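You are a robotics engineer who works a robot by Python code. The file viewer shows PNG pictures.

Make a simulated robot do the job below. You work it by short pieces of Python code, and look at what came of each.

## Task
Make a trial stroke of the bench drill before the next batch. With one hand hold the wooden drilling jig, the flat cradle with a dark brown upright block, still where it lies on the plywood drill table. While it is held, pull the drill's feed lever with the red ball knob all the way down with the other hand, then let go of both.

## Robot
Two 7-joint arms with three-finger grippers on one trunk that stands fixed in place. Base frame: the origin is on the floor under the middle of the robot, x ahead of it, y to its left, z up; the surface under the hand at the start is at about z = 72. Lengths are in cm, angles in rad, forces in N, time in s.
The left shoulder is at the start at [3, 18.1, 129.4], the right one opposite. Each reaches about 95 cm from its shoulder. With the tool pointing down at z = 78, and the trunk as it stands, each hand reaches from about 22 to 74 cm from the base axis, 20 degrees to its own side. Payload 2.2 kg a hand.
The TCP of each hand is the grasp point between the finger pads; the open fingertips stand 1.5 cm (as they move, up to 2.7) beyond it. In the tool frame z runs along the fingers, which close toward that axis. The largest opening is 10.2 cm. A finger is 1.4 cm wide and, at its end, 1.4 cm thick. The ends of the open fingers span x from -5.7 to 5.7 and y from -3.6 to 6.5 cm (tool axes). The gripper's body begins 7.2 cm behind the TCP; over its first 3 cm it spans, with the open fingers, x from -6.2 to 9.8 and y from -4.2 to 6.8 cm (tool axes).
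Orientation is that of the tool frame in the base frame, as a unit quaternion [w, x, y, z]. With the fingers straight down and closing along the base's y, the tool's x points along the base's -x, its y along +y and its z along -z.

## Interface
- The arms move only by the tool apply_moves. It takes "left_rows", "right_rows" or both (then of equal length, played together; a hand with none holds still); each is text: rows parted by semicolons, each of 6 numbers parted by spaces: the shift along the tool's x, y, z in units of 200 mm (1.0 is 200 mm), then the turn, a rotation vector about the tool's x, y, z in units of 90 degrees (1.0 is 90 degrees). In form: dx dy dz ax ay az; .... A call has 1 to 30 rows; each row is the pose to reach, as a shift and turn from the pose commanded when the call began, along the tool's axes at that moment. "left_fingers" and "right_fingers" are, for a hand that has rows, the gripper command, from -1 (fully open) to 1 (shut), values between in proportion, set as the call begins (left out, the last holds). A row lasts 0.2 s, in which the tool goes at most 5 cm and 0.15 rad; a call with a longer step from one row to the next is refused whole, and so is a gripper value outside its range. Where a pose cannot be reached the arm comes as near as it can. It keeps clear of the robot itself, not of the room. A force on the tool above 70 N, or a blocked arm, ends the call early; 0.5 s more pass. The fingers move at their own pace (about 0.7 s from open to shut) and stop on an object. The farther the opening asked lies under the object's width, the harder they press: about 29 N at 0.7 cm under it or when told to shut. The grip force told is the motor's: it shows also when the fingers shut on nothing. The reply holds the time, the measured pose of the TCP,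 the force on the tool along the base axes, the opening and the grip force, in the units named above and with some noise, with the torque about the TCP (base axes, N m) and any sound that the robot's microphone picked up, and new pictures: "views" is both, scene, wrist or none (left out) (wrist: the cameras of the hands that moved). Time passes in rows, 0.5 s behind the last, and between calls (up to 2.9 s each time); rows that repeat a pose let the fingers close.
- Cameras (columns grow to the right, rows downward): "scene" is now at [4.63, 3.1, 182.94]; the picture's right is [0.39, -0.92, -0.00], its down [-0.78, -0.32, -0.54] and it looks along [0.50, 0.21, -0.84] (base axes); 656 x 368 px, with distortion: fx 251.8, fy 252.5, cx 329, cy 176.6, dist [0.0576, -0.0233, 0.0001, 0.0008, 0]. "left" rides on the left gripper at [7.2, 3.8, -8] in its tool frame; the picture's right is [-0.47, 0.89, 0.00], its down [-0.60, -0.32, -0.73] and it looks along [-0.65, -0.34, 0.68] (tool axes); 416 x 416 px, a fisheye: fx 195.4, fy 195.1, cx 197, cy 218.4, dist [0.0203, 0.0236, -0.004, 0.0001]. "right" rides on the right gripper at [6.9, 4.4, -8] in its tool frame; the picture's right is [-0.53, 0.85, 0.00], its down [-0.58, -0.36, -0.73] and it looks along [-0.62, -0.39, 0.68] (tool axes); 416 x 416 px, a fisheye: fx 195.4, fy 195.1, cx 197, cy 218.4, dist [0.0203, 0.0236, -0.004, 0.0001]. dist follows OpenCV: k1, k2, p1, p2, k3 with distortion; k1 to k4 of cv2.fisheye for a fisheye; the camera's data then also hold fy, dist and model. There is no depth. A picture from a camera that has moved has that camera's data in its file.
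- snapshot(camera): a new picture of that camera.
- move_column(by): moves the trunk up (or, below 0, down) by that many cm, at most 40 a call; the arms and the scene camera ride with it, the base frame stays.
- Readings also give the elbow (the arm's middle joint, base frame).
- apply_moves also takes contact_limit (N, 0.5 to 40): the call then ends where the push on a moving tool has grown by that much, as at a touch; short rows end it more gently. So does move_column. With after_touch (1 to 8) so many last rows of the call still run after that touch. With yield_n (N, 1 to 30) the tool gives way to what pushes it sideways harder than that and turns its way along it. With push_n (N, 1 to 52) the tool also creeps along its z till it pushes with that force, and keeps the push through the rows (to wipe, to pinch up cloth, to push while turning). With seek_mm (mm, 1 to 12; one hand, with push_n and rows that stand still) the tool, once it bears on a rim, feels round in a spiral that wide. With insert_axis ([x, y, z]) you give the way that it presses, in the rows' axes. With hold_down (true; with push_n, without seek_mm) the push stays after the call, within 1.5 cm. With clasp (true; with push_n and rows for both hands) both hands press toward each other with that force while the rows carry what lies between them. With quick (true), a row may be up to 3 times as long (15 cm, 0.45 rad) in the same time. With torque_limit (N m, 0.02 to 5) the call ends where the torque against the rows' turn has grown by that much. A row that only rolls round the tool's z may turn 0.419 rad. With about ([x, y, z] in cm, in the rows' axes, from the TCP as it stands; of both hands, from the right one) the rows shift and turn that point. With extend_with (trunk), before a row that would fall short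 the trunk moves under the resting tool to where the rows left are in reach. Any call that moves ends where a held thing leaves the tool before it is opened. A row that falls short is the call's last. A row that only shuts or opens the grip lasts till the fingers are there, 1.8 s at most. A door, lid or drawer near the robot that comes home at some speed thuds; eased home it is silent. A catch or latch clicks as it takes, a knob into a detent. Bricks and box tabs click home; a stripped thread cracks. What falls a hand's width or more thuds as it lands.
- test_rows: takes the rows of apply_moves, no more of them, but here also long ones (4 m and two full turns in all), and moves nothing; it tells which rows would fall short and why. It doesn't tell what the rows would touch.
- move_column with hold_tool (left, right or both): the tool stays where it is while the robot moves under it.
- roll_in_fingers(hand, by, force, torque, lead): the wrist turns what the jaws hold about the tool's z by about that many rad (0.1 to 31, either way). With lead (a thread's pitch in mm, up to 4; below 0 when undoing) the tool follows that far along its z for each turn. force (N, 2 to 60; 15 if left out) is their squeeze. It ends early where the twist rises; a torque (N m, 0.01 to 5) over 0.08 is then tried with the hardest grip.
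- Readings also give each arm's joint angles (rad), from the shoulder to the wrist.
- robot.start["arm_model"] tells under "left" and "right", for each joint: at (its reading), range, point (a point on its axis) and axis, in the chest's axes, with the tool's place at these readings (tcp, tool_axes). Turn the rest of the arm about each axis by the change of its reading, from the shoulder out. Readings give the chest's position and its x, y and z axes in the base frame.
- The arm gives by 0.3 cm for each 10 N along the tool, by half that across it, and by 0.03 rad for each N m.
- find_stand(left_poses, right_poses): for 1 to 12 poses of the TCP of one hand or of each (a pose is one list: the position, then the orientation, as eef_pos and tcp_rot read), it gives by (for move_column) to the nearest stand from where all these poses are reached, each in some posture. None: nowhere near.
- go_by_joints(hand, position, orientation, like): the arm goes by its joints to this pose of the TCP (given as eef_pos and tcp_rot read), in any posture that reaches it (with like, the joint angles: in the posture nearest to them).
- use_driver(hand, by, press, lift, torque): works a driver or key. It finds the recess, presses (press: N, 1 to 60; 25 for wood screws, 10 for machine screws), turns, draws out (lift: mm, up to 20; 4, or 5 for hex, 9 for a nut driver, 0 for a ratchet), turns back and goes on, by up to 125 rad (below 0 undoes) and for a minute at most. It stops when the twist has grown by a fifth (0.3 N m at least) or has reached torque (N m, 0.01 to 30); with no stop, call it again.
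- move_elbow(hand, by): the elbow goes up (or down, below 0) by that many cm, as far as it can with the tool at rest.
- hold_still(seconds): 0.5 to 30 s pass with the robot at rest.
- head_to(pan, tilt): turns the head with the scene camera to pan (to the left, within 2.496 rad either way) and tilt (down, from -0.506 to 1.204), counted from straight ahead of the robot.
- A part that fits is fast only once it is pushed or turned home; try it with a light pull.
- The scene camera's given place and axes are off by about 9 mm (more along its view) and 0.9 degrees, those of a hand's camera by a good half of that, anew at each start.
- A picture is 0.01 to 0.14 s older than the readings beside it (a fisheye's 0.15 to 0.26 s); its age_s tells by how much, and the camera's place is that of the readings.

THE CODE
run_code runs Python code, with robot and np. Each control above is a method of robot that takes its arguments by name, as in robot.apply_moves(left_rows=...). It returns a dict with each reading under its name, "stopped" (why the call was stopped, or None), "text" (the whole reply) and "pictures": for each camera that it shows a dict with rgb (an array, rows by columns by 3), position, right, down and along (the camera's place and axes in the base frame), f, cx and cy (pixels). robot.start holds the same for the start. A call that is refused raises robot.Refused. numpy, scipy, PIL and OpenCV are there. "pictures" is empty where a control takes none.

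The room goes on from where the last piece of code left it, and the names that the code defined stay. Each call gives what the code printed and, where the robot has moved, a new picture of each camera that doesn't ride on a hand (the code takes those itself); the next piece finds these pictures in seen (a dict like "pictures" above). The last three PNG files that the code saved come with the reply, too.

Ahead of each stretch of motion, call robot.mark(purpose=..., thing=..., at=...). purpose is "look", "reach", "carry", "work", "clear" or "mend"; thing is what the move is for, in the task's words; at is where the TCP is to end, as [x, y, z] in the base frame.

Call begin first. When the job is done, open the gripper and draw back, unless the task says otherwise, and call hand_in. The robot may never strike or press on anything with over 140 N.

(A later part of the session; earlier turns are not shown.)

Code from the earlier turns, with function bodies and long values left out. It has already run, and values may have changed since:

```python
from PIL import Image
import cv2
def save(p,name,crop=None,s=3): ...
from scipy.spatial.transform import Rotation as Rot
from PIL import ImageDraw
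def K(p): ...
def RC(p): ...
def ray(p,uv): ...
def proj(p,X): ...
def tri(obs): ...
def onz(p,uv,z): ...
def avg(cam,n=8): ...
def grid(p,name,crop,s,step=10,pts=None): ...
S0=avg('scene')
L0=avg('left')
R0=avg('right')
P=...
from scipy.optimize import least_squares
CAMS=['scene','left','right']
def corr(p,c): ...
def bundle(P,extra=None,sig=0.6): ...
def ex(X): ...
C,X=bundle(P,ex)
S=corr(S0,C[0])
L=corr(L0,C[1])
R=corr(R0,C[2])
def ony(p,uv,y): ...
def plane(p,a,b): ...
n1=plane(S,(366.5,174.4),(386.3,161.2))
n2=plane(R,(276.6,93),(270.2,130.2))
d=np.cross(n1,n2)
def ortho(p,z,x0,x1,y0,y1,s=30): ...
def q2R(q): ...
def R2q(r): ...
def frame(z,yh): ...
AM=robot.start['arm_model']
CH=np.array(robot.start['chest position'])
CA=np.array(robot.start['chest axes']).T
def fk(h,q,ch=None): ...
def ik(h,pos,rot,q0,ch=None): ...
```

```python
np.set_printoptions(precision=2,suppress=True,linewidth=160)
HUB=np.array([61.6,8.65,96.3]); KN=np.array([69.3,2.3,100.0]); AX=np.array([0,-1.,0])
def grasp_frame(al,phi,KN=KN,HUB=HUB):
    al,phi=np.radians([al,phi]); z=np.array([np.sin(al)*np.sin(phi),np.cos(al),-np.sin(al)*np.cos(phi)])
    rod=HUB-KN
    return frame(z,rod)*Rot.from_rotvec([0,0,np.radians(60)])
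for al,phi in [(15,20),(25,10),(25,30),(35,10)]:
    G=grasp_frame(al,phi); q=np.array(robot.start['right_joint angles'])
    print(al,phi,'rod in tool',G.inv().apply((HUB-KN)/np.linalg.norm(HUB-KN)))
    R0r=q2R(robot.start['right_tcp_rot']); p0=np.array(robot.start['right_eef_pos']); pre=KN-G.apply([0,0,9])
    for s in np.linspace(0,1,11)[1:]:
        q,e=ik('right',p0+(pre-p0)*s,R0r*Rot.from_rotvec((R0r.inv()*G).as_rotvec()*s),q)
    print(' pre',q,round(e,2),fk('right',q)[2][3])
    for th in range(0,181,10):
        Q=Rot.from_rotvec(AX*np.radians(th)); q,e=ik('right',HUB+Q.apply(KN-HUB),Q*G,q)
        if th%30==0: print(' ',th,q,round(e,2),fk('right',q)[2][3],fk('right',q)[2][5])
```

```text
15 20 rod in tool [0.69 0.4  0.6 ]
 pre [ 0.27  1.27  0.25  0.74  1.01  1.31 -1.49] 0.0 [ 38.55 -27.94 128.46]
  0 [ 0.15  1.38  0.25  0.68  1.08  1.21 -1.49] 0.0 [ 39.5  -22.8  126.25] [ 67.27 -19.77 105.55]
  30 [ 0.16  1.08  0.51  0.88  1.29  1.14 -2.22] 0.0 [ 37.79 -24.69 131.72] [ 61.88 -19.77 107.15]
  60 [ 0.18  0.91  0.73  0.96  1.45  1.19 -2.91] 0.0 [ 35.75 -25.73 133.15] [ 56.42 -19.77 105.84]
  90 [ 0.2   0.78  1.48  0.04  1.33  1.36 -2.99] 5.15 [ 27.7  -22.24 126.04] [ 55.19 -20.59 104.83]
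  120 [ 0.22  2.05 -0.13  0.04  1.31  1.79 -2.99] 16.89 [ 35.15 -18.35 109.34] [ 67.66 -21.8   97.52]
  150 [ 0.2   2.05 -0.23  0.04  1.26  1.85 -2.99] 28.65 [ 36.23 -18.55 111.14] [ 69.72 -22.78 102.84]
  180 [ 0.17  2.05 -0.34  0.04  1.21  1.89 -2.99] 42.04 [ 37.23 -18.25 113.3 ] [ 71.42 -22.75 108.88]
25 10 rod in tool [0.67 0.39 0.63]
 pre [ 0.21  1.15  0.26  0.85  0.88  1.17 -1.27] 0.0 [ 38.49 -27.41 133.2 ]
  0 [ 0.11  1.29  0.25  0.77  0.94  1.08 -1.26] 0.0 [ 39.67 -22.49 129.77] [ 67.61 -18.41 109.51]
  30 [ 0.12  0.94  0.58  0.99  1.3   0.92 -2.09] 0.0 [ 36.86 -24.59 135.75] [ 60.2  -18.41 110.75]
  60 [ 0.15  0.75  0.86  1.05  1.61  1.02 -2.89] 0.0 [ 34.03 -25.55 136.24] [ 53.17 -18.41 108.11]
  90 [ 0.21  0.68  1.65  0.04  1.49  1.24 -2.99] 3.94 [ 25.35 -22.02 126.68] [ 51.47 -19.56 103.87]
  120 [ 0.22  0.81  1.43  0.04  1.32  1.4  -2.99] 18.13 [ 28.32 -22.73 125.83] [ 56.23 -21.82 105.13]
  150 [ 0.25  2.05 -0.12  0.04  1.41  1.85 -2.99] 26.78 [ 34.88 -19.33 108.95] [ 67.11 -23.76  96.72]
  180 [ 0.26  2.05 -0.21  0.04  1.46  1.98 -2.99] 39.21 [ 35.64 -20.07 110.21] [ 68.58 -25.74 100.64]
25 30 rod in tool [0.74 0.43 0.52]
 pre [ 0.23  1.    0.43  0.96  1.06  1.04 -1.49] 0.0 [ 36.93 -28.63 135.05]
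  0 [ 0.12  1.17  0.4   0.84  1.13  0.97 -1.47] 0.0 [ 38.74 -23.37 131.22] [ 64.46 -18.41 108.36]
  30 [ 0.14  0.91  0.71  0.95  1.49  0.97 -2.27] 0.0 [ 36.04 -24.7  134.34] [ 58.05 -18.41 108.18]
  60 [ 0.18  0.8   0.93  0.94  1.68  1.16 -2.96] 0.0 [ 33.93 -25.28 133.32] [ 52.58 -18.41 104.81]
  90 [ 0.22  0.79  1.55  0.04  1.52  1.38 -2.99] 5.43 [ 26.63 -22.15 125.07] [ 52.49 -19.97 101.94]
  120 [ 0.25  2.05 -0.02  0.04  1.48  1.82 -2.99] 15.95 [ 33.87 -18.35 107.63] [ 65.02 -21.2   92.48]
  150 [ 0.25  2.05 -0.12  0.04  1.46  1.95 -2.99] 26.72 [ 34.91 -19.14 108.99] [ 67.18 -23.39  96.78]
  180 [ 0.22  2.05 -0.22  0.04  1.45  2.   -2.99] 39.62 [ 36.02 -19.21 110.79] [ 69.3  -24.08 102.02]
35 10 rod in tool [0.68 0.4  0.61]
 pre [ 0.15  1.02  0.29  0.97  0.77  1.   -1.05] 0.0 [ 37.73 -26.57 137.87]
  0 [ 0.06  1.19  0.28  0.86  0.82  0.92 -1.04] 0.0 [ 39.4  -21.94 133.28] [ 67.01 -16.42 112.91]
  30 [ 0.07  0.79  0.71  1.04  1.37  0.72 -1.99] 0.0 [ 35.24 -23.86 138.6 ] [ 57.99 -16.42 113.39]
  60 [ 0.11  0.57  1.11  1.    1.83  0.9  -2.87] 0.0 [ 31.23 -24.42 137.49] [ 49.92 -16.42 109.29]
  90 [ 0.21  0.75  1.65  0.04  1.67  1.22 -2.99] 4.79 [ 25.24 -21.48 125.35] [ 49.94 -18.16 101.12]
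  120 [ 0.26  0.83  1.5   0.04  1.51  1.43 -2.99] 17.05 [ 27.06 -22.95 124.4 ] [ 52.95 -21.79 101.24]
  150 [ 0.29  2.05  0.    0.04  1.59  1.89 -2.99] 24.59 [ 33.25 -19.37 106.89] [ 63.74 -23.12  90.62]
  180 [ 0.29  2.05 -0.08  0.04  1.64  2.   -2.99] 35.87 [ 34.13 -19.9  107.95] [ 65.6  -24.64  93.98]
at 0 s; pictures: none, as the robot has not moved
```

```python
def grasp_frame(al,phi,roll=180,KN=KN,HUB=HUB):
    al,phi=np.radians([al,phi]); z=np.array([np.sin(al)*np.sin(phi),np.cos(al),-np.sin(al)*np.cos(phi)])
    return frame(z,HUB-KN)*Rot.from_rotvec([0,0,np.radians(roll)])
for al,phi,roll in [(15,0,185),(20,0,185),(25,0,185),(25,-15,185),(20,10,290)]:
    G=grasp_frame(al,phi,roll); q=np.array(robot.start['right_joint angles'])
    R0r=q2R(robot.start['right_tcp_rot']); p0=np.array(robot.start['right_eef_pos']); pre=KN-G.apply([0,0,9])
    print(al,phi,roll,'rod in tool',G.inv().apply((HUB-KN)/np.linalg.norm(HUB-KN)),'turn',(R0r.inv()*G).magnitude(),'cam',pre+G.apply([6.9,4.4,-8]))
    for s in np.linspace(0,1,11)[1:]:
        q,e=ik('right',p0+(pre-p0)*s,R0r*Rot.from_rotvec((R0r.inv()*G).as_rotvec()*s),q)
    print(' pre',q,round(e,2),fk('right',q)[2][3])
    for th in range(0,181,10):
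        Q=Rot.from_rotvec(AX*np.radians(th)); q,e=ik('right',HUB+Q.apply(KN-HUB),Q*G,q)
        if th%30==0: print(' ',th,q,round(e,2),fk('right',q)[2][3],fk('right',q)[2][5])
```

```text
15 0 185 rod in tool [-0.06 -0.74  0.67] turn 1.8458665332725628 cam [ 72.56 -12.18 111.65]
 pre [0.25 1.45 0.06 0.65 0.93 1.42 0.8 ] 0.0 [ 39.39 -26.69 125.88]
  0 [0.15 1.51 0.09 0.63 0.99 1.31 0.78] 0.0 [ 39.98 -21.97 124.47] [ 69.3  -19.77 105.92]
  30 [0.14 1.15 0.36 0.94 1.19 1.14 0.03] 0.0 [ 38.7  -24.65 132.39] [ 63.46 -19.77 108.48]
  60 [ 0.17  0.94  0.58  1.09  1.39  1.13 -0.71] 0.0 [ 36.61 -26.09 135.13] [ 57.12 -19.77 107.78]
  90 [ 0.21  0.88  0.76  1.1   1.5   1.23 -1.39] 0.0 [ 35.21 -26.8  133.63] [ 51.98 -19.77 104.  ]
  120 [ 0.26  0.96  0.85  0.98  1.47  1.38 -1.96] 0.0 [ 34.64 -26.77 128.84] [ 49.41 -19.77  98.16]
  150 [ 0.3   1.18  0.83  0.75  1.37  1.52 -2.43] 0.0 [ 34.33 -25.67 122.22] [ 50.11 -19.77  91.82]
  180 [ 0.31  1.49  0.66  0.46  1.26  1.65 -2.79] 0.0 [ 33.85 -23.21 114.87] [ 53.89 -19.77  86.68]
20 0 185 rod in tool [-0.06 -0.73  0.68] turn 1.8497521473015424 cam [ 73.13 -11.2  112.61]
 pre [0.23 1.36 0.1  0.72 0.87 1.35 0.89] 0.0 [ 39.45 -26.74 128.69]
  0 [0.13 1.45 0.11 0.68 0.93 1.24 0.88] 0.0 [ 40.12 -22.   126.49] [ 69.3  -19.17 107.82]
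  30 [0.13 1.07 0.4  1.   1.19 1.03 0.1 ] 0.0 [ 38.23 -24.68 134.39] [ 62.51 -19.17 110.13]
  60 [ 0.15  0.86  0.65  1.13  1.47  1.04 -0.69] 0.0 [ 35.77 -26.04 136.53] [ 55.47 -19.17 108.73]
  90 [ 0.21  0.82  0.84  1.11  1.6   1.21 -1.38] 0.0 [ 34.36 -26.66 134.09] [ 50.08 -19.17 104.  ]
  120 [ 0.26  0.94  0.92  0.96  1.56  1.4  -1.93] 0.0 [ 33.92 -26.5  128.24] [ 47.77 -19.17  97.21]
  150 [ 0.31  1.21  0.87  0.69  1.43  1.58 -2.36] 0.0 [ 33.66 -25.11 120.72] [ 49.16 -19.17  90.17]
  180 [ 0.31  1.58  0.62  0.36  1.31  1.74 -2.67] 0.0 [ 33.08 -22.13 112.46] [ 53.89 -19.17  84.78]
25 0 185 rod in tool [-0.06 -0.72  0.69] turn 1.864574545450341 cam [ 73.7  -10.19 113.44]
 pre [0.2  1.28 0.12 0.78 0.81 1.28 1.  ] 0.0 [ 39.39 -26.54 131.17]
  0 [0.11 1.39 0.13 0.72 0.86 1.18 1.  ] 0.0 [ 40.17 -21.87 128.3 ] [ 69.3  -18.41 109.66]
  30 [0.11 1.   0.44 1.04 1.19 0.93 0.18] 0.0 [ 37.68 -24.54 136.2 ] [ 61.59 -18.41 111.72]
  60 [ 0.14  0.78  0.74  1.14  1.56  0.97 -0.67] 0.0 [ 34.77 -25.8  137.73] [ 53.88 -18.41 109.65]
  90 [ 0.2   0.75  0.95  1.1   1.71  1.19 -1.36] 0.0 [ 33.32 -26.31 134.39] [ 48.23 -18.41 104.  ]
  120 [ 0.27  0.92  1.02  0.91  1.65  1.43 -1.89] 0.0 [ 33.02 -26.01 127.56] [ 46.17 -18.4   96.29]
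  150 [ 0.31  1.24  0.92  0.61  1.49  1.64 -2.28] 0.0 [ 32.81 -24.34 119.16] [ 48.24 -18.41  88.58]
  180 [ 0.31  1.7   0.57  0.27  1.36  1.82 -2.55] 0.0 [ 32.12 -20.82 109.93] [ 53.89 -18.41  82.94]
25 -15 185 rod in tool [-0.06 -0.65  0.76] turn 1.8024352713536116 cam [ 75.37  -9.81 113.14]
 pre [ 0.19  1.58 -0.07  0.46  0.74  1.53  1.14] 0.01 [ 40.03 -23.87 124.34]
  0 [0.1  1.59 0.01 0.51 0.79 1.38 1.1 ] 0.0 [ 40.23 -20.13 123.76] [ 71.81 -18.41 109.33]
  30 [0.1  1.06 0.37 0.98 1.03 0.99 0.3 ] 0.0 [ 38.32 -24.01 135.53] [ 63.92 -18.41 112.69]
  60 [ 0.12  0.78  0.69  1.15  1.42  0.91 -0.57] 0.0 [ 34.96 -25.63 138.81] [ 55.41 -18.41 111.65]
  90 [ 0.18  0.68  0.95  1.14  1.67  1.07 -1.35] 0.0 [ 32.84 -26.32 136.48] [ 48.56 -18.41 106.5 ]
  120 [ 0.25  0.82  1.07  0.97  1.68  1.32 -1.93] 0.0 [ 32.37 -26.29 129.95] [ 45.21 -18.4   98.62]
  150 [ 0.31  1.13  1.01  0.68  1.56  1.54 -2.35] 0.0 [ 32.28 -25.01 121.26] [ 46.24 -18.4   90.11]
  180 [ 0.32  1.57  0.72  0.33  1.42  1.74 -2.64] 0.0 [ 31.85 -21.85 111.81] [ 51.39 -18.41  83.27]
20 10 290 rod in tool [-0.73  0.26  0.63] turn 2.955487242189032 cam [ 74.25 -15.9  100.58]
 pre [ 0.24  1.38 -0.11  1.01 -2.21 -1.24 -0.52] 0.01 [ 39.46 -28.03 131.39]
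  0 [ 0.13  1.49 -0.1   0.94 -2.14 -1.15 -0.52] 0.0 [ 40.52 -23.   128.7 ] [ 67.95 -19.17 107.69]
  30 [ 0.14  1.22  0.06  1.28 -1.84 -1.01 -1.34] 0.0 [ 39.33 -25.49 135.44] [ 61.41 -19.18 109.34]
  60 [ 0.16  1.09  0.2   1.45 -1.57 -1.08 -2.14] 0.0 [ 38.21 -26.98 136.96] [ 54.91 -19.18 107.5 ]
  90 [ 0.21  1.09  0.32  1.47 -1.5  -1.27 -2.81] 0.0 [ 37.98 -27.79 134.03] [ 50.21 -19.18 102.65]
  120 [ 0.27  0.88  1.43  0.27 -1.63 -1.47 -2.99] 0.01 [ 27.84 -23.19 123.72] [ 48.57 -19.18  96.11]
  150 [ 0.28  2.05  0.13  0.04 -1.72 -1.84 -2.99] 9.54 [ 31.72 -18.04 105.43] [ 60.3 -19.6  85.7]
  180 [ 0.26  2.05 -0.01  0.04 -1.81 -1.9  -2.99] 18.69 [ 33.6  -18.64 107.3 ] [ 64.46 -21.7   91.61]
at 0 s; pictures: none, as the robot has not moved
```

```python
CMD={h:(np.array(robot.start[h+'_eef_pos']),q2R(robot.start[h+'_tcp_rot'])) for h in ('left','right')}
def rows(h,poses):
    p0,r0=CMD[h]
    return '; '.join(' '.join('%.5f'%v for v in np.r_[r0.inv().apply(p-p0)/20,(r0.inv()*r).as_rotvec()/(np.pi/2)]) for p,r in poses)
def line(h,p,r,n=None,v=4.0,w=0.135):
    p0,r0=CMD[h]; p=np.array(p,float); rv=(r0.inv()*r).as_rotvec()
    if n is None: n=max(3,int(np.ceil(1.571*max(np.linalg.norm(p-p0)/v,np.linalg.norm(rv)/w))))
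    return [(p0+(p-p0)*s,r0*Rot.from_rotvec(rv*s)) for s in (1-np.cos(np.pi*np.arange(1,n+1)/n))/2]
def show(r):
    print('t',r['t'],'stopped',r['stopped'])
    for h in ('left','right'): print(h,*[r.get(h+k) for k in ('_eef_pos','_tcp_rot','_wrist_force','_moment','_grip_width','_finger_force','_joint angles')])
def go(h,poses,f=None,**kw):
    a={h+'_rows':rows(h,poses)}
    if f is not None: a[h+'_fingers']=f
    r=robot.apply_moves(**a,**kw)
    if r['stopped'] or 'push_n' in kw or 'yield_n' in kw: CMD[h]=(np.array(r[h+'_eef_pos']),q2R(r[h+'_tcp_rot']))
    else: CMD[h]=poses[-1]
    return r
def fo(w): return 1-2*w/10.2
yaw=np.radians(-2.0)
GL=frame([0,0,-1],[np.cos(yaw),np.sin(yaw),0])
ps=line('left',[52.5,30.2,90.5],GL)
t=robot.test_rows(left_rows=rows('left',ps)); print(t['text'])
```

```text
every row is in reach
at 0 s; pictures: scene
```

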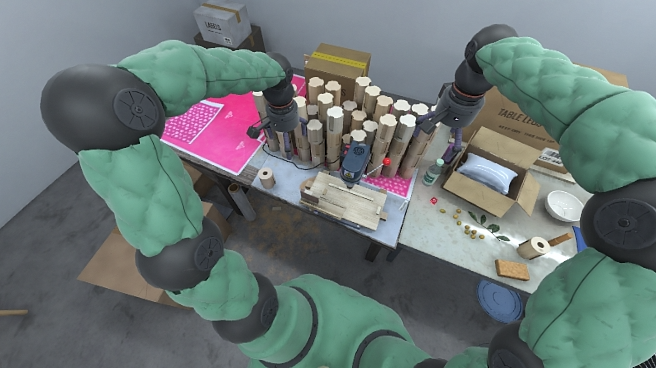

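```python
robot.mark(purpose='reach',thing='wooden drilling jig (its dark brown upright block)',at=[52.5,30.2,80.3])
r=go('left',ps,fo(7.0)); show(r); print(r['text'])
L1=avg('left'); L1['cam']='left'
save(L1,'l.png',s=2.4)
```

```text
t 5.1 stopped None
left [52.47, 29.88, 90.75] [0.0, 0.719, 0.695, 0.002] [-0.2, 0.4, 0.0] [0.0, 0.01, 0.01] 6.78 0.0 [0.319, 0.82, 0.264, 1.567, -0.763, 0.49, -1.246]
right [54.26, -8.23, 134.16] [-0.001, -0.001, 1.0, 0.0] [0.2, 0.7, 0.3] [0.02, 0.0, -0.02] 9.97 0.1 [-0.354, 0.403, 0.147, 1.37, -0.337, 1.36, 0.449]
t: 5.1
left_eef_pos: [52.47, 29.88, 90.75]
left_tcp_rot: [0.0, 0.719, 0.695, 0.002]
left_wrist_force: [-0.2, 0.4, 0.0]
left_moment: [0.0, 0.01, 0.01]
left_grip_width: 6.78
left_finger_force: 0.0
left_joint angles: [0.319, 0.82, 0.264, 1.567, -0.763, 0.49, -1.246]
left_elbow: [33.53, 33.79, 142.77]
right_eef_pos: [54.26, -8.23, 134.16]
right_tcp_rot: [-0.001, -0.001, 1.0, 0.0]
right_wrist_force: [0.2, 0.7, 0.3]
right_moment: [0.02, 0.0, -0.02]
right_grip_width: 9.97
right_finger_force: 0.1
right_joint angles: [-0.354, 0.403, 0.147, 1.37, -0.337, 1.36, 0.449]
right_elbow: [22.27, -22.45, 161.08]
left joints allow a turn about the tool's z of: [1.745, -4.363]
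trunk travel left (down, up): [-37.8, 16.2]
chest position: [0.5, 0.08, 129.25]
chest axes: [[1.0, 0.0, -0.0035], [0.0, 1.0, -0.0008], [0.0035, 0.0008, 1.0]]
head pan, tilt: [0.396, 0.995]
at 5 s; pictures: scene, l.png
```

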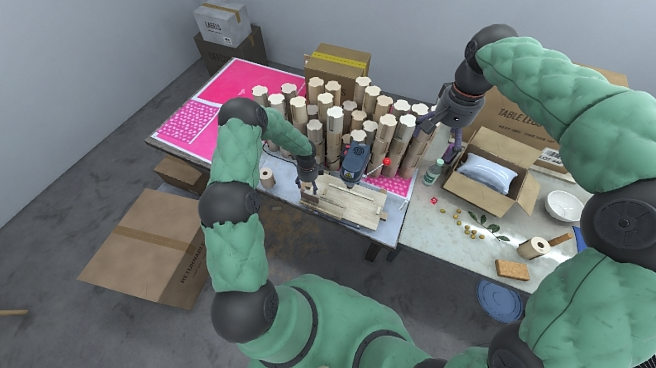

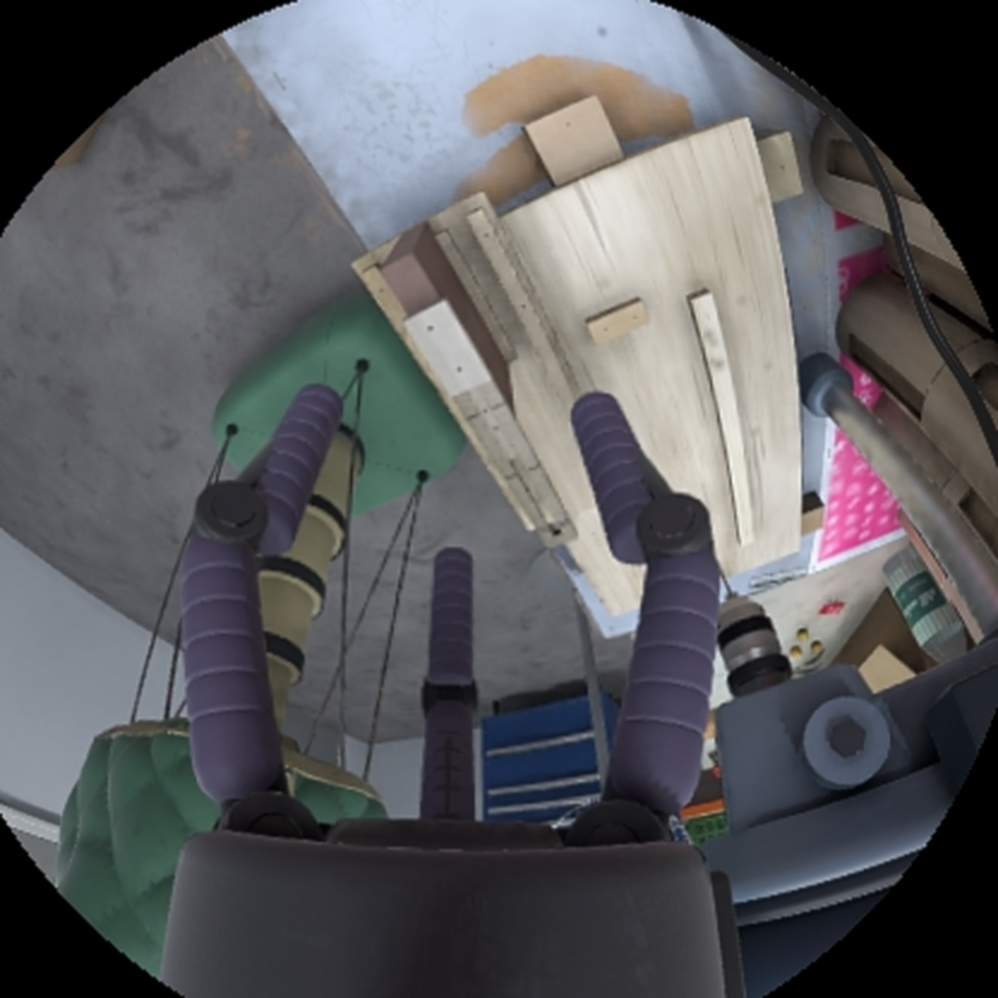

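```python
grid(L1,'l.png',(135,70,275,240),6)
grid(L1,'l2.png',(260,210,400,350),6)
print(L1['position'])
```

```text
[56.4  37.14 98.76]
at 5 s; pictures: l.png, l2.png
```

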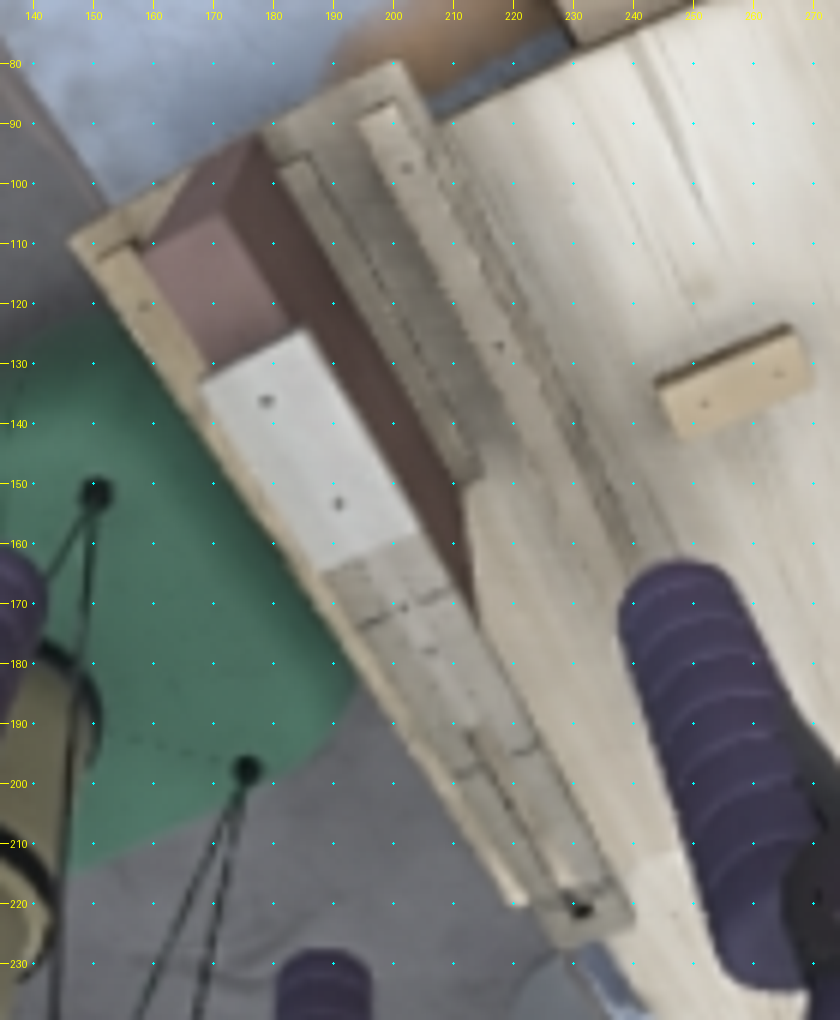

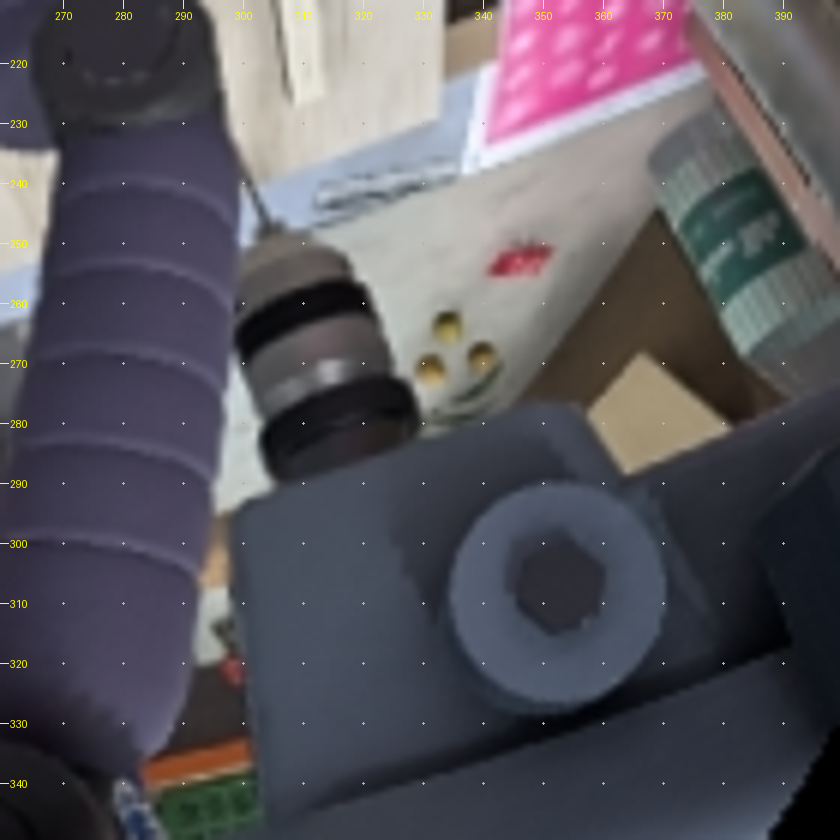

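```python
P['tab_fl'].append((L1,(311.5,48.5)))
P['tab_fr'].append((L1,(333,229.5)))
P['tab_nr'].append((L1,(255.3,256.3)))
P['die'].append((L1,(346,252.7)))
P['stop_l'].append((L1,(257.5,133.5)))
P['jig_nl'].append((L1,(145.5,110)))
P['fence_l'].append((L1,(291.5,122.5)))
P['fence_r'].append((L1,(311,226.3)))
P['w1']=[(L0,(209.3,108.3)),(L1,(168,133))]
P['w2']=[(L0,(212,114.3)),(L1,(185.3,124.5))]
P['w3']=[(L0,(196.3,114.3)),(L1,(188.5,164.7))]
P['w4']=[(L0,(198.5,120.3)),(L1,(204.3,158))]
P['white'].append((L1,(186.7,145.3)))
P['cap']=[(L0,(173.7,189)),(L1,(352.3,306.5))]
C,X=bundle(P,ex)
Lc=corr(L1,C[1])
zt=X['white'][2]
for z in (zt-.3,zt-.6):
    print(z,[onz(Lc,uv,z) for uv in [(158,111.3),(171,105),(169,130),(182.5,124)]])
print([onz(Lc,uv,75.8) for uv in [(178,91.5),(211.5,150.5),(201.3,79.5),(145.5,110)]])
print([onz(Lc,uv,zt) for uv in [(228,228),(240,223)]])
ortho(Lc,zt,47,60,15,38,40).save('o.png')
```

```text
[[ 0.52  0.6  -0.06 -0.01  0.02  0.  ]
 [ 0.45 -0.11 -0.26  0.    0.   -0.  ]
 [ 0.06 -0.13 -0.62  0.   -0.   -0.  ]]
knob [69.11  2.63 99.98] [[-0.0, -0.1], [0.0, 0.0], [-0.1, -0.0]]
hub [61.38  9.01 96.41] [[0.2, 0.2], [0.2, 0.0]]
vent [ 64.46  13.82 106.85] [[-0.1, 0.3], [0.2, 0.2], [-0.1, -0.1]]
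tab_nr [50.07 -2.6  75.37] [[0.1, -0.2], [-0.1, 0.3], [0.2, -0.1], [-0.2, 0.1]]
tab_fr [69.21 -2.63 75.4 ] [[0.1, -0.3], [-0.2, 0.0], [-0.2, -0.3]]
tab_fl [69.23 33.03 75.38] [[0.3, -0.4], [-0.0, -0.1], [-0.1, 0.0]]
bolt [49.11  5.22 74.53] [[0.3, 0.1], [-0.1, -0.1], [0.2, 0.0]]
fence_l [63.81 25.33 76.06] [[0.3, 0.1], [0.1, -0.9], [0.2, 0.1]]
fence_r [63.8   2.64 76.06] [[0.1, -0.0], [-0.0, -0.2], [0.1, 0.0]]
stop_r [59.52 -1.17 76.02] [[0.2, 0.1], [0.1, -0.0]]
stop_l [59.14 25.62 75.87] [[0.3, -0.0], [0.1, 0.3], [-0.2, -0.0]]
jig_nr [48.32 13.49 76.03] [[-0.1, 0.2], [-0.2, -0.0], [0.2, 0.2]]
jig_fr [54.97 13.2  76.31] [[-0.2, -0.5], [0.2, 0.1], [-0.5, -0.2]]
jig_nl [49.06 34.91 76.53] [[-0.8, -0.1], [0.1, -0.2], [0.2, 0.1]]
white [52.48 31.03 82.98] [[-0.5, 0.0], [0.0, 0.3], [-0.2, -0.3], [0.1, -0.0]]
warn [ 54.19  14.01 104.52] [[0.3, 0.1], [-0.1, -0.2], [0.2, 0.1]]
die [ 76.37 -24.65  72.48] [[-0.3, 0.0], [0.3, -0.1], [-0.2, 0.4], [-0.2, 0.1]]
sw1 [ 66.74  19.57 100.52] [[-0.0, 0.2], [0.0, 0.1]]
sw2 [ 69.69  19.78 100.9 ] [[-0.0, 0.2], [0.1, 0.1]]
w1 [51.65 32.81 82.76] [[-0.2, 0.2], [-0.1, -0.1]]
w2 [53.36 32.75 82.91] [[-0.2, 0.2], [-0.1, -0.1]]
w3 [51.56 29.21 82.96] [[-0.1, 0.2], [-0.1, -0.0]]
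w4 [53.19 29.08 82.92] [[0.2, -0.4], [0.1, 0.1]]
cap [61.61 17.76 95.83] [[-0.2, -0.4], [0.2, 0.0]]
82.68458237294399 [array([52.02, 34.87, 82.68]), array([53.22, 34.75, 82.68]), array([51.86, 32.97, 82.68]), array([53.14, 32.84, 82.68])]
82.384582372944 [array([51.93, 34.83, 82.38]), array([53.15, 34.7 , 82.38]), array([51.76, 32.89, 82.38]), array([53.07, 32.76, 82.38])]
[array([53.18, 34.67, 75.8 ]), array([52.87, 26.04, 75.8 ]), array([56.08, 34.58, 75.8 ]), array([48.8 , 34.87, 75.8 ])]
[array([51.18, 18.95, 82.98]), array([52.86, 19.08, 82.98])]
at 5 s; pictures: o.png
```

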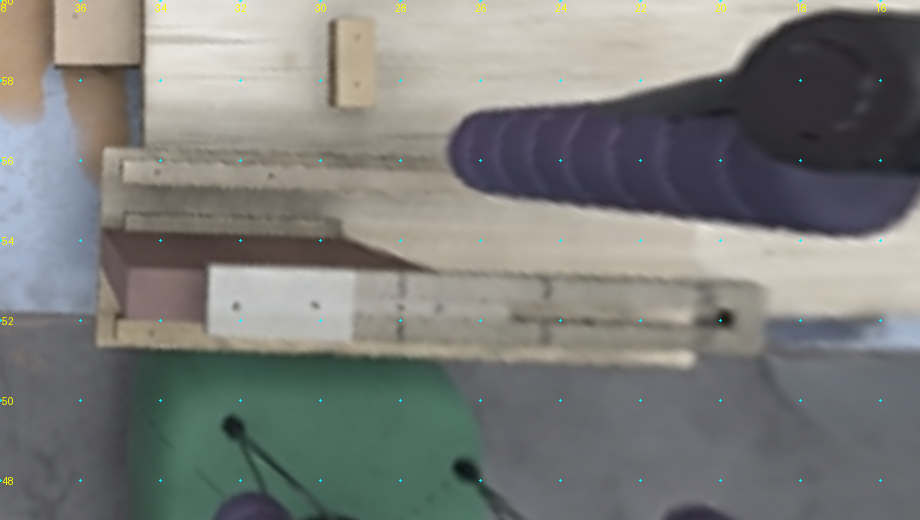

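```python
for cam,nm in ((Lc,'corr'),(L1,'raw')):
  for z in (89.8,89.4,89.0):
    pts=np.array([onz(cam,uv,z) for uv in [(247.7,172.3),(133,169),(188.5,234)]]); c=pts.mean(0)
    print(nm,z,c,np.linalg.norm(pts-c,axis=1),pts[:,:2].tolist())
print(robot.snapshot(camera='left').keys())
```

```text
corr 89.8 [52.8  30.74 89.8 ] [3.71 3.7  3.72] [[56.51, 30.62], [51.08, 34.01], [50.82, 27.59]]
corr 89.4 [52.62 30.46 89.4 ] [3.87 3.85 3.89] [[56.49, 30.34], [50.83, 33.87], [50.55, 27.17]]
corr 89.0 [52.44 30.18 89.  ] [4.04 4.02 4.05] [[56.48, 30.05], [50.57, 33.73], [50.28, 26.75]]
raw 89.8 [52.3  30.81 89.8 ] [3.67 3.66 3.69] [[55.97, 30.68], [50.61, 34.05], [50.32, 27.69]]
raw 89.4 [52.12 30.53 89.4 ] [3.84 3.82 3.86] [[55.95, 30.4], [50.35, 33.91], [50.05, 27.27]]
raw 89.0 [51.93 30.24 89.  ] [4.   3.98 4.02] [[55.93, 30.11], [50.09, 33.77], [49.78, 26.85]]
dict_keys(['stopped', 'text', 'taken', 'pictures'])
at 5 s; pictures: none, as the robot has not moved
```

```python
JG=np.array([51.95,30.4,80.6])
robot.mark(purpose='reach',thing='wooden drilling jig (its dark brown upright block)',at=JG.tolist())
r=go('left',line('left',JG,GL,n=8)); show(r)
L2=avg('left',4); L2['cam']='left'; Lc2=corr(L2,C[1])
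grid(Lc2,'l.png',(60,90,340,370),4,step=20,pts=[X[k] for k in ('w1','w2','w3','w4','stop_l','jig_nl')])
```

```text
t 7.1 stopped None
left [51.85, 30.23, 80.75] [0.001, 0.719, 0.695, -0.001] [-0.5, 0.5, -0.1] [0.06, -0.01, 0.03] 6.78 0.0 [0.391, 1.025, 0.311, 1.391, -0.887, 0.419, -1.178]
right [54.26, -8.23, 134.16] [-0.001, -0.001, 1.0, 0.0] [-0.1, -0.3, 0.3] [0.0, 0.02, -0.01] 9.97 0.1 [-0.356, 0.403, 0.147, 1.372, -0.337, 1.36, 0.449]
at 7 s; pictures: scene, l.png
```

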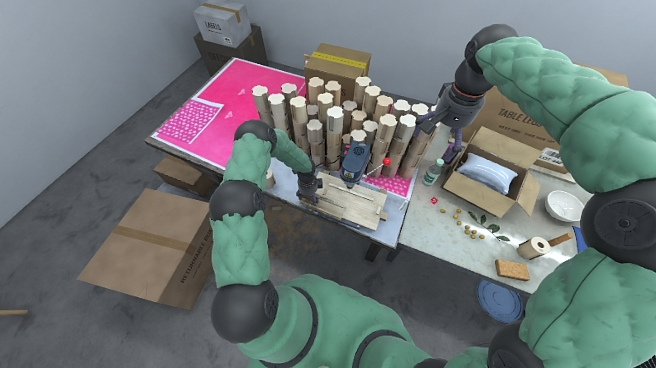

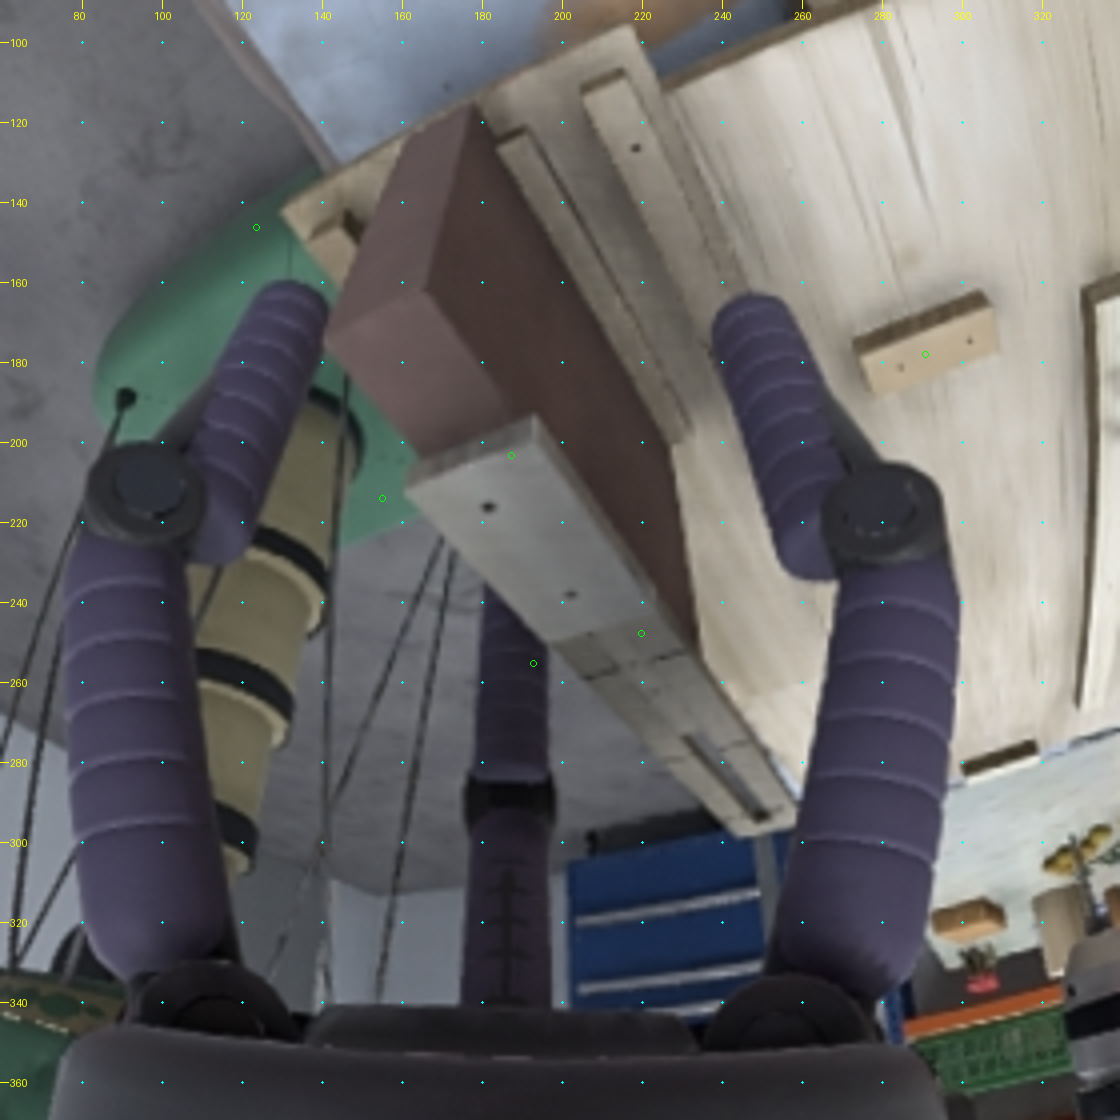

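```python
P['w1'].append((L2,(160.8,212.3)));P['w2'].append((L2,(193.5,199.5)));P['w3'].append((L2,(197,250.3)));P['w4'].append((L2,(222.5,244)))
P['stop_l'].append((L2,(292,177)))
P['jig_nl']=[(L1,(145.5,110)),(L2,(129.5,142.3))]
P['jig_fl']=[(L1,(201.3,79.5)),(L2,(217.5,96))]
P['n1']=[(L1,(178.8,136.3)),(L2,(181.5,216.2))]
P['n2']=[(L1,(190.8,153.3)),(L2,(202.2,238))]
P['n3']=[(L1,(202.2,97.3)),(L2,(218.3,126.4))]
P['s1']=[(L1,(251.8,136.5)),(L2,(284.5,181.2))]
P['s2']=[(L1,(264,131.7)),(L2,(301.7,174.7))]
P['b1']=[(L1,(158,111.3)),(L2,(141,174.5))]
P['b2']=[(L1,(171,105)),(L2,(166,162))]
P['b3']=[(L1,(178,91.5)),(L2,(178.5,115.7))]
P['hole']=[(L1,(231.3,221)),(L2,(249.7,293.2))]
C,X=bundle(P,ex)
Lc2=corr(L2,C[1])
for z in (79.4,79.0,78.6):
    pts=np.array([onz(Lc2,uv,z) for uv in [(247.7,172.3),(133,169),(188.5,234)]]); c=pts.mean(0)
    print(z,c,np.linalg.norm(pts-c,axis=1))
print(L2['position'],L1['position'])
```

```text
[[ 0.64  1.16  0.42  0.    0.01  0.  ]
 [-0.22  0.07 -0.93 -0.    0.01  0.02]
 [ 0.08 -0.61 -0.96  0.    0.01  0.  ]]
knob [ 68.41   3.09 100.8 ] [[-0.0, 0.1], [0.3, 0.4], [-0.2, -0.2]]
hub [60.91  9.4  97.21] [[0.2, 0.3], [0.2, 0.0]]
vent [ 63.76  14.01 107.65] [[0.1, 0.5], [0.4, 0.4], [-0.1, -0.2]]
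tab_nr [49.9  -1.85 76.49] [[-0.1, -0.4], [-0.5, 1.4], [0.5, -0.3], [-0.4, 0.3]]
tab_fr [68.87 -2.01 76.57] [[0.4, -0.5], [-0.2, 0.4], [-0.9, -0.8]]
tab_fl [69.03 33.43 76.49] [[0.2, -0.8], [-0.1, -0.1], [-0.1, 0.0]]
bolt [49.    5.82 74.99] [[0.0, 0.4], [-0.0, 0.2], [0.2, 0.0]]
fence_l [63.64 25.83 77.15] [[0.1, -0.4], [0.3, -0.7], [0.1, 0.2]]
fence_r [63.54  3.2  77.17] [[0.3, -0.2], [0.1, 0.2], [-0.3, -0.1]]
stop_r [59.23 -0.53 77.03] [[0.2, 0.1], [0.1, -0.0]]
stop_l [59.08 25.96 76.4 ] [[0.4, 0.0], [-0.2, 0.5], [-0.4, -0.4], [0.1, 0.1]]
jig_nr [48.2  14.02 76.54] [[-0.4, 0.4], [-0.2, 0.2], [0.2, 0.2]]
jig_fr [54.79 13.72 76.91] [[-0.3, -0.3], [0.2, 0.2], [-0.5, -0.1]]
jig_nl [48.4  35.09 75.08] [[0.7, 0.3], [-0.4, -0.2]]
white [52.29 31.46 83.45] [[-0.8, 0.2], [0.2, -0.2], [-0.1, -0.1], [0.2, 0.1]]
warn [ 53.71  14.22 105.19] [[0.4, 0.3], [0.3, 0.2], [0.0, -0.2]]
die [ 75.61 -23.32  74.2 ] [[-0.5, -0.3], [-0.1, 1.3], [-0.1, 0.3], [-1.1, -0.3]]
sw1 [ 66.02  19.78 101.52] [[-0.0, 0.2], [0.1, 0.1]]
sw2 [ 68.9   20.   101.96] [[-0.0, 0.2], [0.1, 0.1]]
w1 [51.49 33.22 83.13] [[-0.2, -0.2], [0.6, -0.1], [-0.2, 0.1]]
w2 [53.21 33.12 83.14] [[-0.3, -0.4], [0.7, -0.3], [-0.3, 0.1]]
w3 [51.31 29.49 83.07] [[-0.6, -0.5], [0.5, -0.6], [-0.2, 0.2]]
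w4 [52.94 29.4  83.16] [[-0.2, -1.0], [0.1, -0.2], [0.1, 0.1]]
cap [61.26 18.   96.64] [[0.0, 0.1], [-0.0, -0.0]]
jig_fl [56.09 35.04 76.85] [[0.3, -0.3], [-0.2, 0.2]]
n1 [52.09 32.39 82.99] [[0.8, -0.0], [-0.4, 0.0]]
n2 [52.13 30.37 83.02] [[0.8, -0.1], [-0.4, 0.0]]
n3 [55.21 33.28 77.18] [[0.4, -0.2], [-0.2, 0.1]]
s1 [58.31 25.8  76.35] [[0.1, -0.1], [-0.1, 0.1]]
s2 [60.02 25.72 76.33] [[0.1, -0.1], [-0.1, 0.1]]
b1 [51.8  35.19 82.66] [[1.4, 0.3], [-0.5, -0.1]]
b2 [53.02 35.05 82.54] [[1.4, 0.1], [-0.5, -0.0]]
b3 [53.23 35.06 76.52] [[0.6, 0.0], [-0.4, -0.0]]
hole [51.6  19.44 82.75] [[0.3, -0.1], [-0.2, 0.1]]
79.4 [51.54 30.71 79.4 ] [4.15 4.17 4.2 ]
79.0 [51.37 30.42 79.  ] [4.32 4.32 4.36]
78.6 [51.19 30.14 78.6 ] [4.48 4.49 4.53]
[55.92 37.37 88.86] [56.4  37.14 98.76]
at 7 s; pictures: none, as the robot has not moved
```

```python
L3=avg('left',6); L3['cam']='left'
print({k:L3[k] for k in ('position','right','down','along','age_s')}); print({k:L2[k] for k in ('position','right','down','along','age_s')})
def track(a,b,pts,w=15):
    g=lambda p: cv2.cvtColor(p['rgb'],cv2.COLOR_RGB2GRAY)
    q,st,e=cv2.calcOpticalFlowPyrLK(g(a),g(b),np.array(pts,np.float32).reshape(-1,1,2),None,winSize=(w,w),maxLevel=2); return q[:,0]
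ks=['n1','n2','n3','s1','s2','b1','b2','b3','hole','jig_fl']
old=np.array([P[k][-1][1] for k in ks]); new=track(L2,L3,old); print(new-old)
grid(L3,'l.png',(60,90,340,370),4,step=20)
```

```text
{'position': array([55.92, 37.37, 88.86]), 'right': array([ 0.87, -0.5 ,  0.  ]), 'down': array([-0.34, -0.59,  0.73]), 'along': array([-0.36, -0.64, -0.68]), 'age_s': 0.236}
{'position': array([55.92, 37.37, 88.86]), 'right': array([ 0.87, -0.5 ,  0.  ]), 'down': array([-0.34, -0.59,  0.73]), 'along': array([-0.36, -0.64, -0.68]), 'age_s': 0.236}
[[ 0.08  0.03]
 [ 0.18  0.03]
 [-0.02  0.14]
 [-0.22 -0.01]
 [-0.04 -0.11]
 [-0.12  0.01]
 [ 0.2  -0.1 ]
 [-0.05  0.26]
 [-0.02  0.03]
 [ 0.06 -0.04]]
at 7 s; pictures: l.png
```

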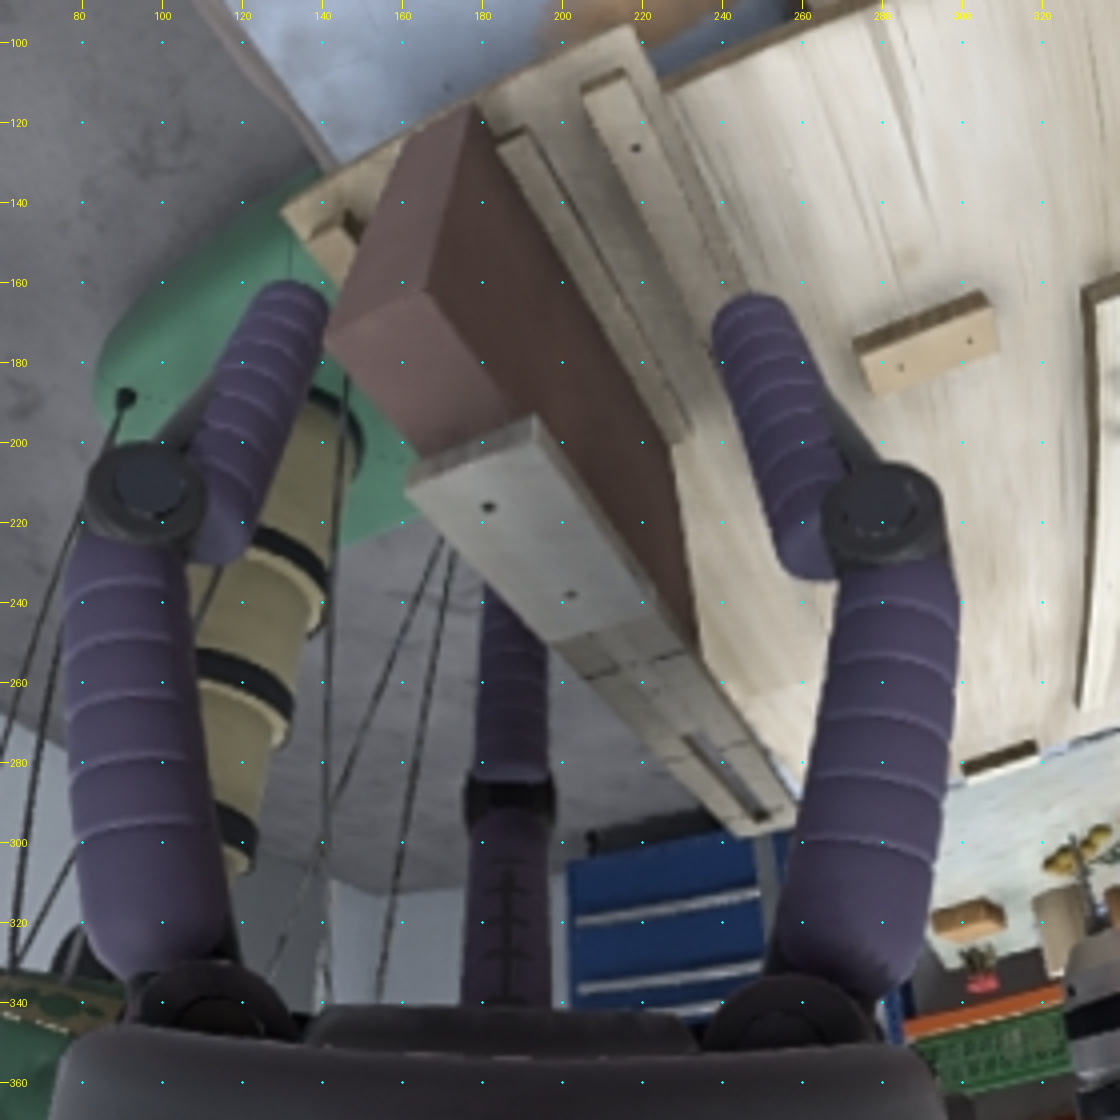

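```python
def bundle2(P,extra=None,sig=0.5,verbose=True):
    names=list(P); X0=np.array([tri(P[k])[0] for k in names])
    views=[]
    for k in names:
        for p,uv in P[k]:
            if not any(p is v for v in views): views.append(p)
    nv=len(views)
    obs=[[(i,uv) for i,k in enumerate(names) for p,uv in P[k] if p is v] for v in views]
    idx=[np.array([o[0] for o in ob]) for ob in obs]; uvs=[np.array([o[1] for o in ob]) for ob in obs]
    sp=np.array([[.6,.6,.9,.012,.012,.012],[.3,.3,.4,.006,.006,.006],[.3,.3,.4,.006,.006,.006]]+[[.15,.15,.15,.003,.003,.003]]*nv)
    n0=sp.size
    def cams(x):
        C=x[:n0].reshape(-1,6); return [corr(v,C[CAMS.index(v['cam'])]+C[3+j]) for j,v in enumerate(views)]
    def f(x):
        X=x[n0:].reshape(-1,3); r=[x[:n0]/sp.ravel()]
        for j,c in enumerate(cams(x)): r.append(((proj(c,X[idx[j]])-uvs[j])/sig).ravel())
        if extra: r.append(np.array(extra(dict(zip(names,X)))))
        return np.concatenate(r)
    s=least_squares(f,np.r_[np.zeros(n0),X0.ravel()],loss='soft_l1',f_scale=2,x_scale=np.r_[sp.ravel(),np.ones(X0.size)])
    X=dict(zip(names,s.x[n0:].reshape(-1,3))); cs=cams(s.x); CC={id(v):c for v,c in zip(views,cs)}
    print(s.x[:n0].reshape(-1,6)*[1,1,1,100,100,100])
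    if verbose:
        for k in names: print(k,X[k],'%.1f'%max(np.linalg.norm(proj(CC[id(p)],X[k])[0]-uv) for p,uv in P[k]))
    return s.x[:18].reshape(3,6),X,CC
C,X,CC=bundle2(P,ex)
Lc2=CC[id(L2)]
for z in (79.4,79.0,78.6):
    pts=np.array([onz(Lc2,uv,z) for uv in [(247.7,172.3),(133,169),(188.5,234)]]); c=pts.mean(0)
    print(z,c,np.linalg.norm(pts-c,axis=1),pts[:,:2].tolist())
```

```text
[[ 0.55  0.68 -0.04 -0.59  1.58  0.28]
 [ 0.34 -0.14 -0.26  0.03  0.16 -0.14]
 [-0.01 -0.1  -0.46  0.28 -0.14 -0.45]
 [ 0.03  0.04 -0.   -0.04  0.08  0.02]
 [ 0.01 -0.01 -0.01  0.06  0.13 -0.06]
 [-0.   -0.02 -0.06  0.07 -0.03 -0.11]
 [ 0.18 -0.05  0.08  0.01 -0.05  0.1 ]
 [-0.09  0.03 -0.11 -0.07 -0.04 -0.08]]
knob [69.14  2.45 99.84] 0.1
hub [61.39  8.83 96.26] 0.3
vent [ 64.48  13.67 106.71] 0.2
tab_nr [50.04 -2.83 75.14] 0.3
tab_fr [69.24 -2.86 75.18] 0.3
tab_fl [69.31 32.95 75.14] 0.6
bolt [49.1   5.   74.29] 0.3
fence_l [63.87 25.21 75.8 ] 0.8
fence_r [63.83  2.42 75.81] 0.1
stop_r [59.51 -1.4  75.87] 0.2
stop_l [59.19 25.46 75.49] 0.4
jig_nr [48.3  13.3  75.77] 0.3
jig_fr [54.97 13.01 76.03] 0.5
jig_nl [48.6  34.77 74.99] 0.1
white [52.46 30.92 82.67] 0.7
warn [ 54.19  13.85 104.38] 0.3
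die [ 76.41 -24.92  72.28] 0.4
sw1 [ 66.81  19.41 100.29] 0.1
sw2 [ 69.78  19.63 100.68] 0.2
w1 [51.65 32.78 82.62] 0.4
w2 [53.35 32.66 82.56] 0.2
w3 [51.49 29.06 82.54] 0.3
w4 [53.13 28.97 82.6 ] 0.6
cap [61.66 17.63 95.69] 0.3
jig_fl [56.13 34.53 75.53] 0.2
n1 [52.28 31.98 82.51] 0.0
n2 [52.33 29.97 82.53] 0.2
n3 [55.25 32.81 76.29] 0.0
s1 [58.38 25.43 75.62] 0.1
s2 [60.09 25.37 75.58] 0.1
b1 [51.99 34.78 82.24] 0.4
b2 [53.17 34.62 82.03] 0.4
b3 [53.24 34.66 75.85] 0.1
hole [51.87 19.22 82.2 ] 0.1
79.4 [51.86 30.7  79.4 ] [3.96 3.94 3.99] [[55.82, 30.58], [50.03, 34.19], [49.73, 27.32]]
79.0 [51.68 30.41 79.  ] [4.13 4.11 4.15] [[55.8, 30.29], [49.77, 34.05], [49.46, 26.9]]
78.6 [51.49 30.13 78.6 ] [4.29 4.27 4.33] [[55.78, 30.0], [49.51, 33.91], [49.18, 26.47]]
at 7 s; pictures: none, as the robot has not moved
```

```python
JG=np.array([52.07,30.4,80.5])
robot.mark(purpose='work',thing='hold the wooden drilling jig still',at=JG.tolist())
r=go('left',[(JG,GL)]*6,1.0); show(r)
L4=avg('left',4); L4['cam']='left'
grid(L4,'l.png',(60,90,340,370),4,step=20)
new=track(L2,L4,old); print(dict(zip(ks,(new-old).round(1).tolist())))
```

```text
t 8.3 stopped None
left [51.93, 30.21, 80.71] [0.001, 0.719, 0.695, -0.001] [0.6, -0.3, 0.8] [0.08, -0.07, 0.02] 2.34 29.1 [0.393, 1.031, 0.305, 1.386, -0.88, 0.419, -1.187]
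right [54.26, -8.23, 134.16] [-0.001, -0.001, 1.0, 0.0] [-0.2, -0.5, 1.2] [0.01, -0.02, -0.01] 9.97 0.0 [-0.356, 0.403, 0.147, 1.37, -0.337, 1.36, 0.449]
{'n1': [-5.7, 8.3], 'n2': [-20.4, 1.7], 'n3': [-4.3, 4.4], 's1': [-8.9, 10.5], 's2': [0.3, 2.9], 'b1': [14.4, 44.4], 'b2': [-6.8, 6.8], 'b3': [-5.1, 3.4], 'hole': [58.1, 38.3], 'jig_fl': [-4.1, 2.2]}
at 8 s; pictures: scene, l.png
```

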